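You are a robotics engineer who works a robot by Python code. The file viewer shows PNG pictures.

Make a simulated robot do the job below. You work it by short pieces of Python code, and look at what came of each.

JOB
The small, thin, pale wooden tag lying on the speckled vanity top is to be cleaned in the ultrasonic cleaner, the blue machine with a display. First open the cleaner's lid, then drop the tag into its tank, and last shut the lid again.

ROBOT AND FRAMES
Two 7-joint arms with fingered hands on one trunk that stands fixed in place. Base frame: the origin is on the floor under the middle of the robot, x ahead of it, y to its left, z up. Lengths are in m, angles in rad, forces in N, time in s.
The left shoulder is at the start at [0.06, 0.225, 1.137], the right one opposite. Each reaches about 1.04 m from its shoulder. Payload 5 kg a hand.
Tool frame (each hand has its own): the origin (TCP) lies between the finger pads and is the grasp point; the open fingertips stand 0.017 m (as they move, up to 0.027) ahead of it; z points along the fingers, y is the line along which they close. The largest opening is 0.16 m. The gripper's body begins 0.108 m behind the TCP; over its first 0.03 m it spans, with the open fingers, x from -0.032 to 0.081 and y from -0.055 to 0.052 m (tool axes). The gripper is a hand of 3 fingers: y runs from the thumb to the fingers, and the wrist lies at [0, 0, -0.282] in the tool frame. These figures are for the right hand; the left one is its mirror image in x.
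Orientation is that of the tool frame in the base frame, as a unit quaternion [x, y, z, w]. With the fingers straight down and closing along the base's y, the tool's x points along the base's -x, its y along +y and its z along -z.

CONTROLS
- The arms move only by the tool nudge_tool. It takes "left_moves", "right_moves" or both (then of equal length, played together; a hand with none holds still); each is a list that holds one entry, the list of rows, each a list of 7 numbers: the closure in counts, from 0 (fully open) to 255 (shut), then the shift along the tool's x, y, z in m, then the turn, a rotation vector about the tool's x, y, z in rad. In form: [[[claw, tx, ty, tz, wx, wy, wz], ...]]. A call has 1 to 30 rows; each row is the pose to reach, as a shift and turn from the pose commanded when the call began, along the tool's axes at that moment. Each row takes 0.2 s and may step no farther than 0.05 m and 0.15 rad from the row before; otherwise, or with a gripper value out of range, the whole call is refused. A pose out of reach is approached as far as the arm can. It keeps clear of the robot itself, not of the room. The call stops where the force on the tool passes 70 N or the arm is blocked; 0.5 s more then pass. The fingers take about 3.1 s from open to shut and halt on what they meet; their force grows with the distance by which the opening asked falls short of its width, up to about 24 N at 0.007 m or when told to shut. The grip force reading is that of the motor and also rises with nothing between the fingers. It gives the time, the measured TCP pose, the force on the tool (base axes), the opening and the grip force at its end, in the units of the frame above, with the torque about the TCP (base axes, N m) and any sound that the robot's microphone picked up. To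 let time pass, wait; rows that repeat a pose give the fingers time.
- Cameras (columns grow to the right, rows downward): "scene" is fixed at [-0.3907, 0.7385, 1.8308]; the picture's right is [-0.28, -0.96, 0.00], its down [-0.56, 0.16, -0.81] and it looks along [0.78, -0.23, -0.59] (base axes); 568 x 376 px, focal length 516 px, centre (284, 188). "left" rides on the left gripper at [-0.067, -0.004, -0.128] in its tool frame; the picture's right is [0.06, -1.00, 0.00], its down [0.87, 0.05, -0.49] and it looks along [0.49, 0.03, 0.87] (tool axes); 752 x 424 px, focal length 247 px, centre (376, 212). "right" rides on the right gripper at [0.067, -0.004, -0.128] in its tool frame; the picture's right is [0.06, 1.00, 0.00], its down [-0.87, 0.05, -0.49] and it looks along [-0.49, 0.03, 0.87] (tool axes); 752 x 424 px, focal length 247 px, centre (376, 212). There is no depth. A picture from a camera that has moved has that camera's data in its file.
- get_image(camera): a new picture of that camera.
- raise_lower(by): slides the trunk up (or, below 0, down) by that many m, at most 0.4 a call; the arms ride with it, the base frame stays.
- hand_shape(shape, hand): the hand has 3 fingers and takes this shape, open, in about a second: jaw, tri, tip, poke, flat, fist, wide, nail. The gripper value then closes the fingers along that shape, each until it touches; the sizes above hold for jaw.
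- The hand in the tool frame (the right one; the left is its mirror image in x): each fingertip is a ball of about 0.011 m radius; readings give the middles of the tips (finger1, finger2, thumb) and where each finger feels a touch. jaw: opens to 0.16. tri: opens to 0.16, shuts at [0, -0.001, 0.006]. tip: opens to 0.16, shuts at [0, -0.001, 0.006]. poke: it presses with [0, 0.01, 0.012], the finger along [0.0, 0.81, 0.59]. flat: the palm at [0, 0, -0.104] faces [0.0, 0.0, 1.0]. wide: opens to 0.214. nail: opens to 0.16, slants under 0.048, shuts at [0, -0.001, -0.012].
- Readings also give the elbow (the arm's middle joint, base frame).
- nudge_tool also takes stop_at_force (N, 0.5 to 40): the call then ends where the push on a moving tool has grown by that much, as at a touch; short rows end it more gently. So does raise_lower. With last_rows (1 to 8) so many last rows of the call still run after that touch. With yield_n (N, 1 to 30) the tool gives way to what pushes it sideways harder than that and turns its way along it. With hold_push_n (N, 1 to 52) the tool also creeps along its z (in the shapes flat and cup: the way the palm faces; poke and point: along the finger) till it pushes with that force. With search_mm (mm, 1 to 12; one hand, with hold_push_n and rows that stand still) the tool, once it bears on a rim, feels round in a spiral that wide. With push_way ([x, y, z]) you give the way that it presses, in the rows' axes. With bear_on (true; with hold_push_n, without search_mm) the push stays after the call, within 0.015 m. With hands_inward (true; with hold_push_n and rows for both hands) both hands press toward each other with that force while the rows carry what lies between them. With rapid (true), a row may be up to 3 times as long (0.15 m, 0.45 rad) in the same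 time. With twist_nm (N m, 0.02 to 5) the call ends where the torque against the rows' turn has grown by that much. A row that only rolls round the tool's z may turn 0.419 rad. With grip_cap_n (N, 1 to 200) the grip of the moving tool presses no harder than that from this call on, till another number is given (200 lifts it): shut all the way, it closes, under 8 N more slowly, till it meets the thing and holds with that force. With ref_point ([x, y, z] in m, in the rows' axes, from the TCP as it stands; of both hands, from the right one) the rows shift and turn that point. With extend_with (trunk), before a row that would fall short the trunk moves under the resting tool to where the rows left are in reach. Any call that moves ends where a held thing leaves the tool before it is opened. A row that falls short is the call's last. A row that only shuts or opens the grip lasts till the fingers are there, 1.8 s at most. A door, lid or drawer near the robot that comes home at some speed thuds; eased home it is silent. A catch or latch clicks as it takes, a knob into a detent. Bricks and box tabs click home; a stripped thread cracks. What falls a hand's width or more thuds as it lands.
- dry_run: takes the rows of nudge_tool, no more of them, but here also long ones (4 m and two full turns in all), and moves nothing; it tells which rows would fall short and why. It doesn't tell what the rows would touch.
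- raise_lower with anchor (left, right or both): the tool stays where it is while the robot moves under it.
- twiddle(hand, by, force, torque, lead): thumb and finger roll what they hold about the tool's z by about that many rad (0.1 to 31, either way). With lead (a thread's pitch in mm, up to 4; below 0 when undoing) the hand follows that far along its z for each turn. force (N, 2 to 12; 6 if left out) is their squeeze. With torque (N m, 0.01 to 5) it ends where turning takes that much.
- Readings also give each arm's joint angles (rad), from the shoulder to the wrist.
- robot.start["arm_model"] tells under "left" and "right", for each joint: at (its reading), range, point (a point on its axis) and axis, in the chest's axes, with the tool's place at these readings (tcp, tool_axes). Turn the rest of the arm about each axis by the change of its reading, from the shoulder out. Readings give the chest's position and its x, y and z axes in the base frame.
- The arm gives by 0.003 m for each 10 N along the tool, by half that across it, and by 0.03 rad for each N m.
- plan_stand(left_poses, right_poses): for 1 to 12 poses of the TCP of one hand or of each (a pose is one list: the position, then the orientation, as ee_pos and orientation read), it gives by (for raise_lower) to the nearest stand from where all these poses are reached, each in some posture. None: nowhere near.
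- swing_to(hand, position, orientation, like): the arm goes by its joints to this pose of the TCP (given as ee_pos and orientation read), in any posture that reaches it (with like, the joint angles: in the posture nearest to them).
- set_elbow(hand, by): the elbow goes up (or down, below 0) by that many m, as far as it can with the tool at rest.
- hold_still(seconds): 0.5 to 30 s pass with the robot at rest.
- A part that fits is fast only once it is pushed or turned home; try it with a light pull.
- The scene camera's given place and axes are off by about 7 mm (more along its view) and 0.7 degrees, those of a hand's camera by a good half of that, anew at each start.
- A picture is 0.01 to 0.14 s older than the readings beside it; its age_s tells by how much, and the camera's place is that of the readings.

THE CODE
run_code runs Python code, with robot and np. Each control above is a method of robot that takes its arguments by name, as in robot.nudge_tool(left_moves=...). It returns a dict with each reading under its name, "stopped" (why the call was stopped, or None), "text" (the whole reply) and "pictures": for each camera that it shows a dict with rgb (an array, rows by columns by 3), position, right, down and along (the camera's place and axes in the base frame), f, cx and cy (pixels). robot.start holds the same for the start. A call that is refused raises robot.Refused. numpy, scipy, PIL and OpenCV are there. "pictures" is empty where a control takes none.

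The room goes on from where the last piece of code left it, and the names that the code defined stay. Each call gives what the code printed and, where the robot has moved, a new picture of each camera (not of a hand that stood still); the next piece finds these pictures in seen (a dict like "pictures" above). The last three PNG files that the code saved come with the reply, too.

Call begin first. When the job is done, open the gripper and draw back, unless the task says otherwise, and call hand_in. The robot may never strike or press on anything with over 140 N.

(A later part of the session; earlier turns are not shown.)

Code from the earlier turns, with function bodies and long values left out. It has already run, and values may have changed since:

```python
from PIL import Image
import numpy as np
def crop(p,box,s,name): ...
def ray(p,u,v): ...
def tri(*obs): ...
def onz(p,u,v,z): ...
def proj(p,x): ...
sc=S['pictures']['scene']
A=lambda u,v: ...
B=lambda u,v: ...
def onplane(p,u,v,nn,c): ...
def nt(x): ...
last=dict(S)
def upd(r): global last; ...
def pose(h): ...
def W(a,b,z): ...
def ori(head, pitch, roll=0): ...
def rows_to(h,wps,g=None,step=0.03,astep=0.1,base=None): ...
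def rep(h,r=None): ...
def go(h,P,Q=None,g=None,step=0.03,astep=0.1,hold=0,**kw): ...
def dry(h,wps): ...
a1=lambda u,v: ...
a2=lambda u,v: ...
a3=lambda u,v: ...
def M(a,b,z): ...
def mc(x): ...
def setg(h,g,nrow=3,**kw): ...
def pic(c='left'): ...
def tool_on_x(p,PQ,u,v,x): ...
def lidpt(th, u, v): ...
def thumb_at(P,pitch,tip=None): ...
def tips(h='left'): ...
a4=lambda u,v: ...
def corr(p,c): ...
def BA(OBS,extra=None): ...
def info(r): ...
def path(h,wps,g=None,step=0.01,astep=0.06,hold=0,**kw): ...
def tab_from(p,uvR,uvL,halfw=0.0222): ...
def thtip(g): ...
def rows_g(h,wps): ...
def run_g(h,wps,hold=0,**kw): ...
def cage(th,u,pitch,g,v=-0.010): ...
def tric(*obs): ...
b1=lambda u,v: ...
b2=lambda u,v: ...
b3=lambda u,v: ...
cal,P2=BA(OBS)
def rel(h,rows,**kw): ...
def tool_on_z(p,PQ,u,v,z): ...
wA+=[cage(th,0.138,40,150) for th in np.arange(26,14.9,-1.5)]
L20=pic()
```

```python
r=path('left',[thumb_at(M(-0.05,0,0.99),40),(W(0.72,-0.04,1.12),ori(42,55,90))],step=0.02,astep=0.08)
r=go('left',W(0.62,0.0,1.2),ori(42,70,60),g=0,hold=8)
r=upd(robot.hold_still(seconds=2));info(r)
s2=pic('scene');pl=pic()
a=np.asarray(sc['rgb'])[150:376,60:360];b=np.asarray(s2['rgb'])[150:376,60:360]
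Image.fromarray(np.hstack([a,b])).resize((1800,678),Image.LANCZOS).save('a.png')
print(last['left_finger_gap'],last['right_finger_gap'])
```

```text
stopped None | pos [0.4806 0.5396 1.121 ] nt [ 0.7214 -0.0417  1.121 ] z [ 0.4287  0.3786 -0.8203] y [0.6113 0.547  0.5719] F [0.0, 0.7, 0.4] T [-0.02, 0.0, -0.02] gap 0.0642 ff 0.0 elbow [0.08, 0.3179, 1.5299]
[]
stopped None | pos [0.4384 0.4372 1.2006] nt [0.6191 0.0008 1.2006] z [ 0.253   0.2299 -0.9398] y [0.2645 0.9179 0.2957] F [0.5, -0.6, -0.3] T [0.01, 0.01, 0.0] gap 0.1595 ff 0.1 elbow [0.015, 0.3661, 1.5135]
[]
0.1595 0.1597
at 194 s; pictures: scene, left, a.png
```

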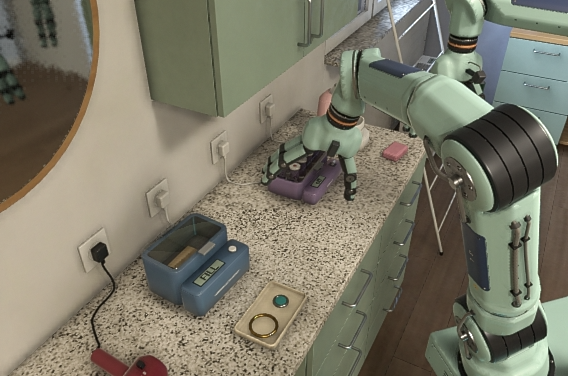

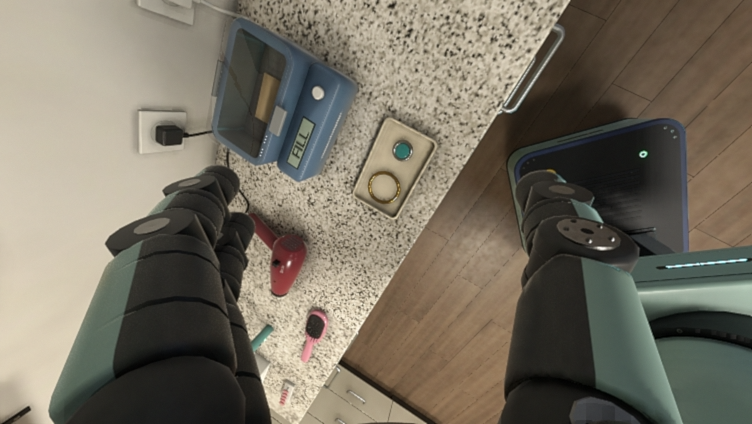

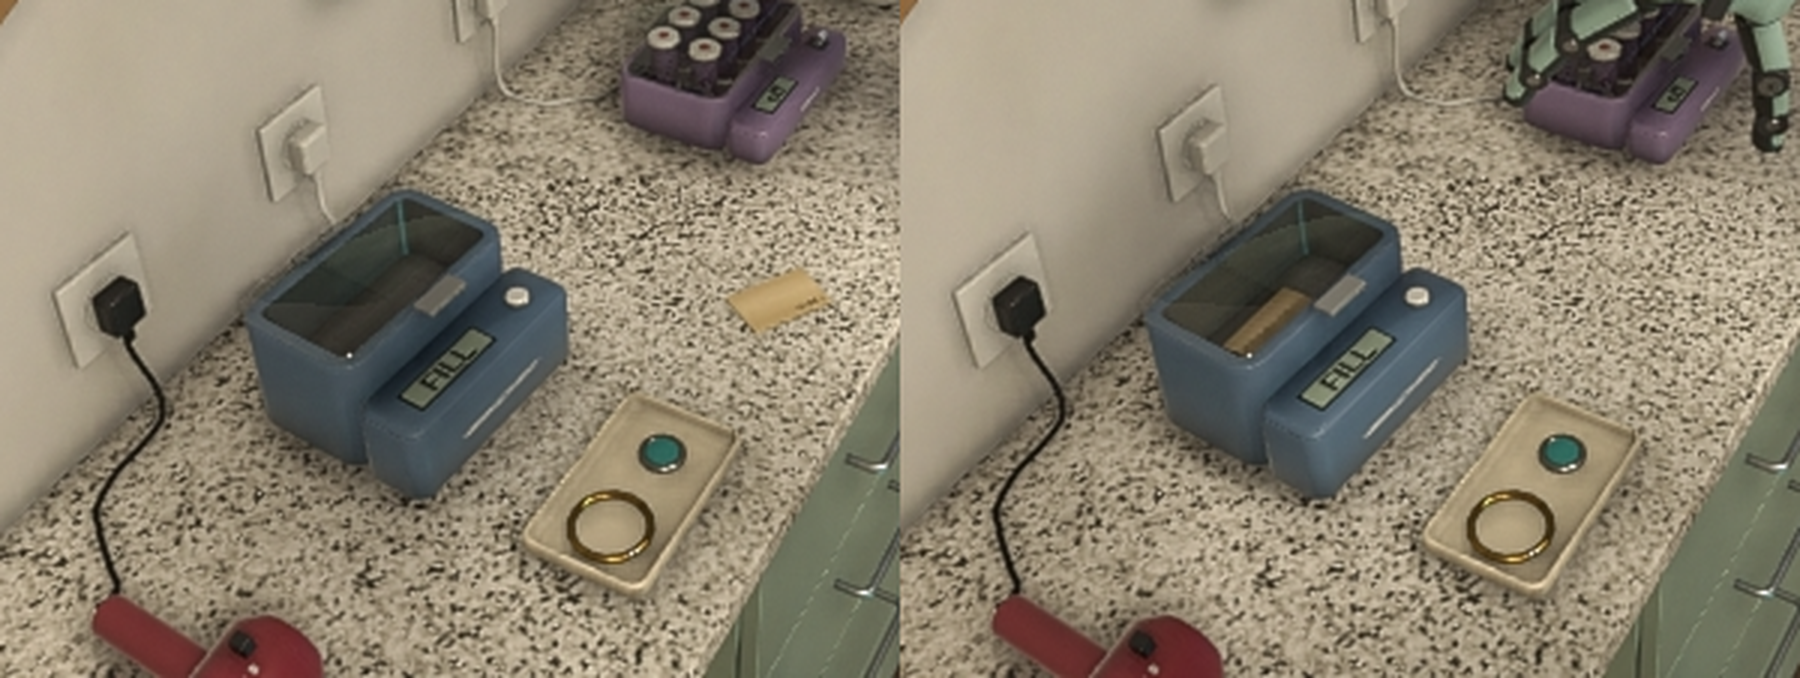

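Request:
hand_in()

```text
Handed in.
```

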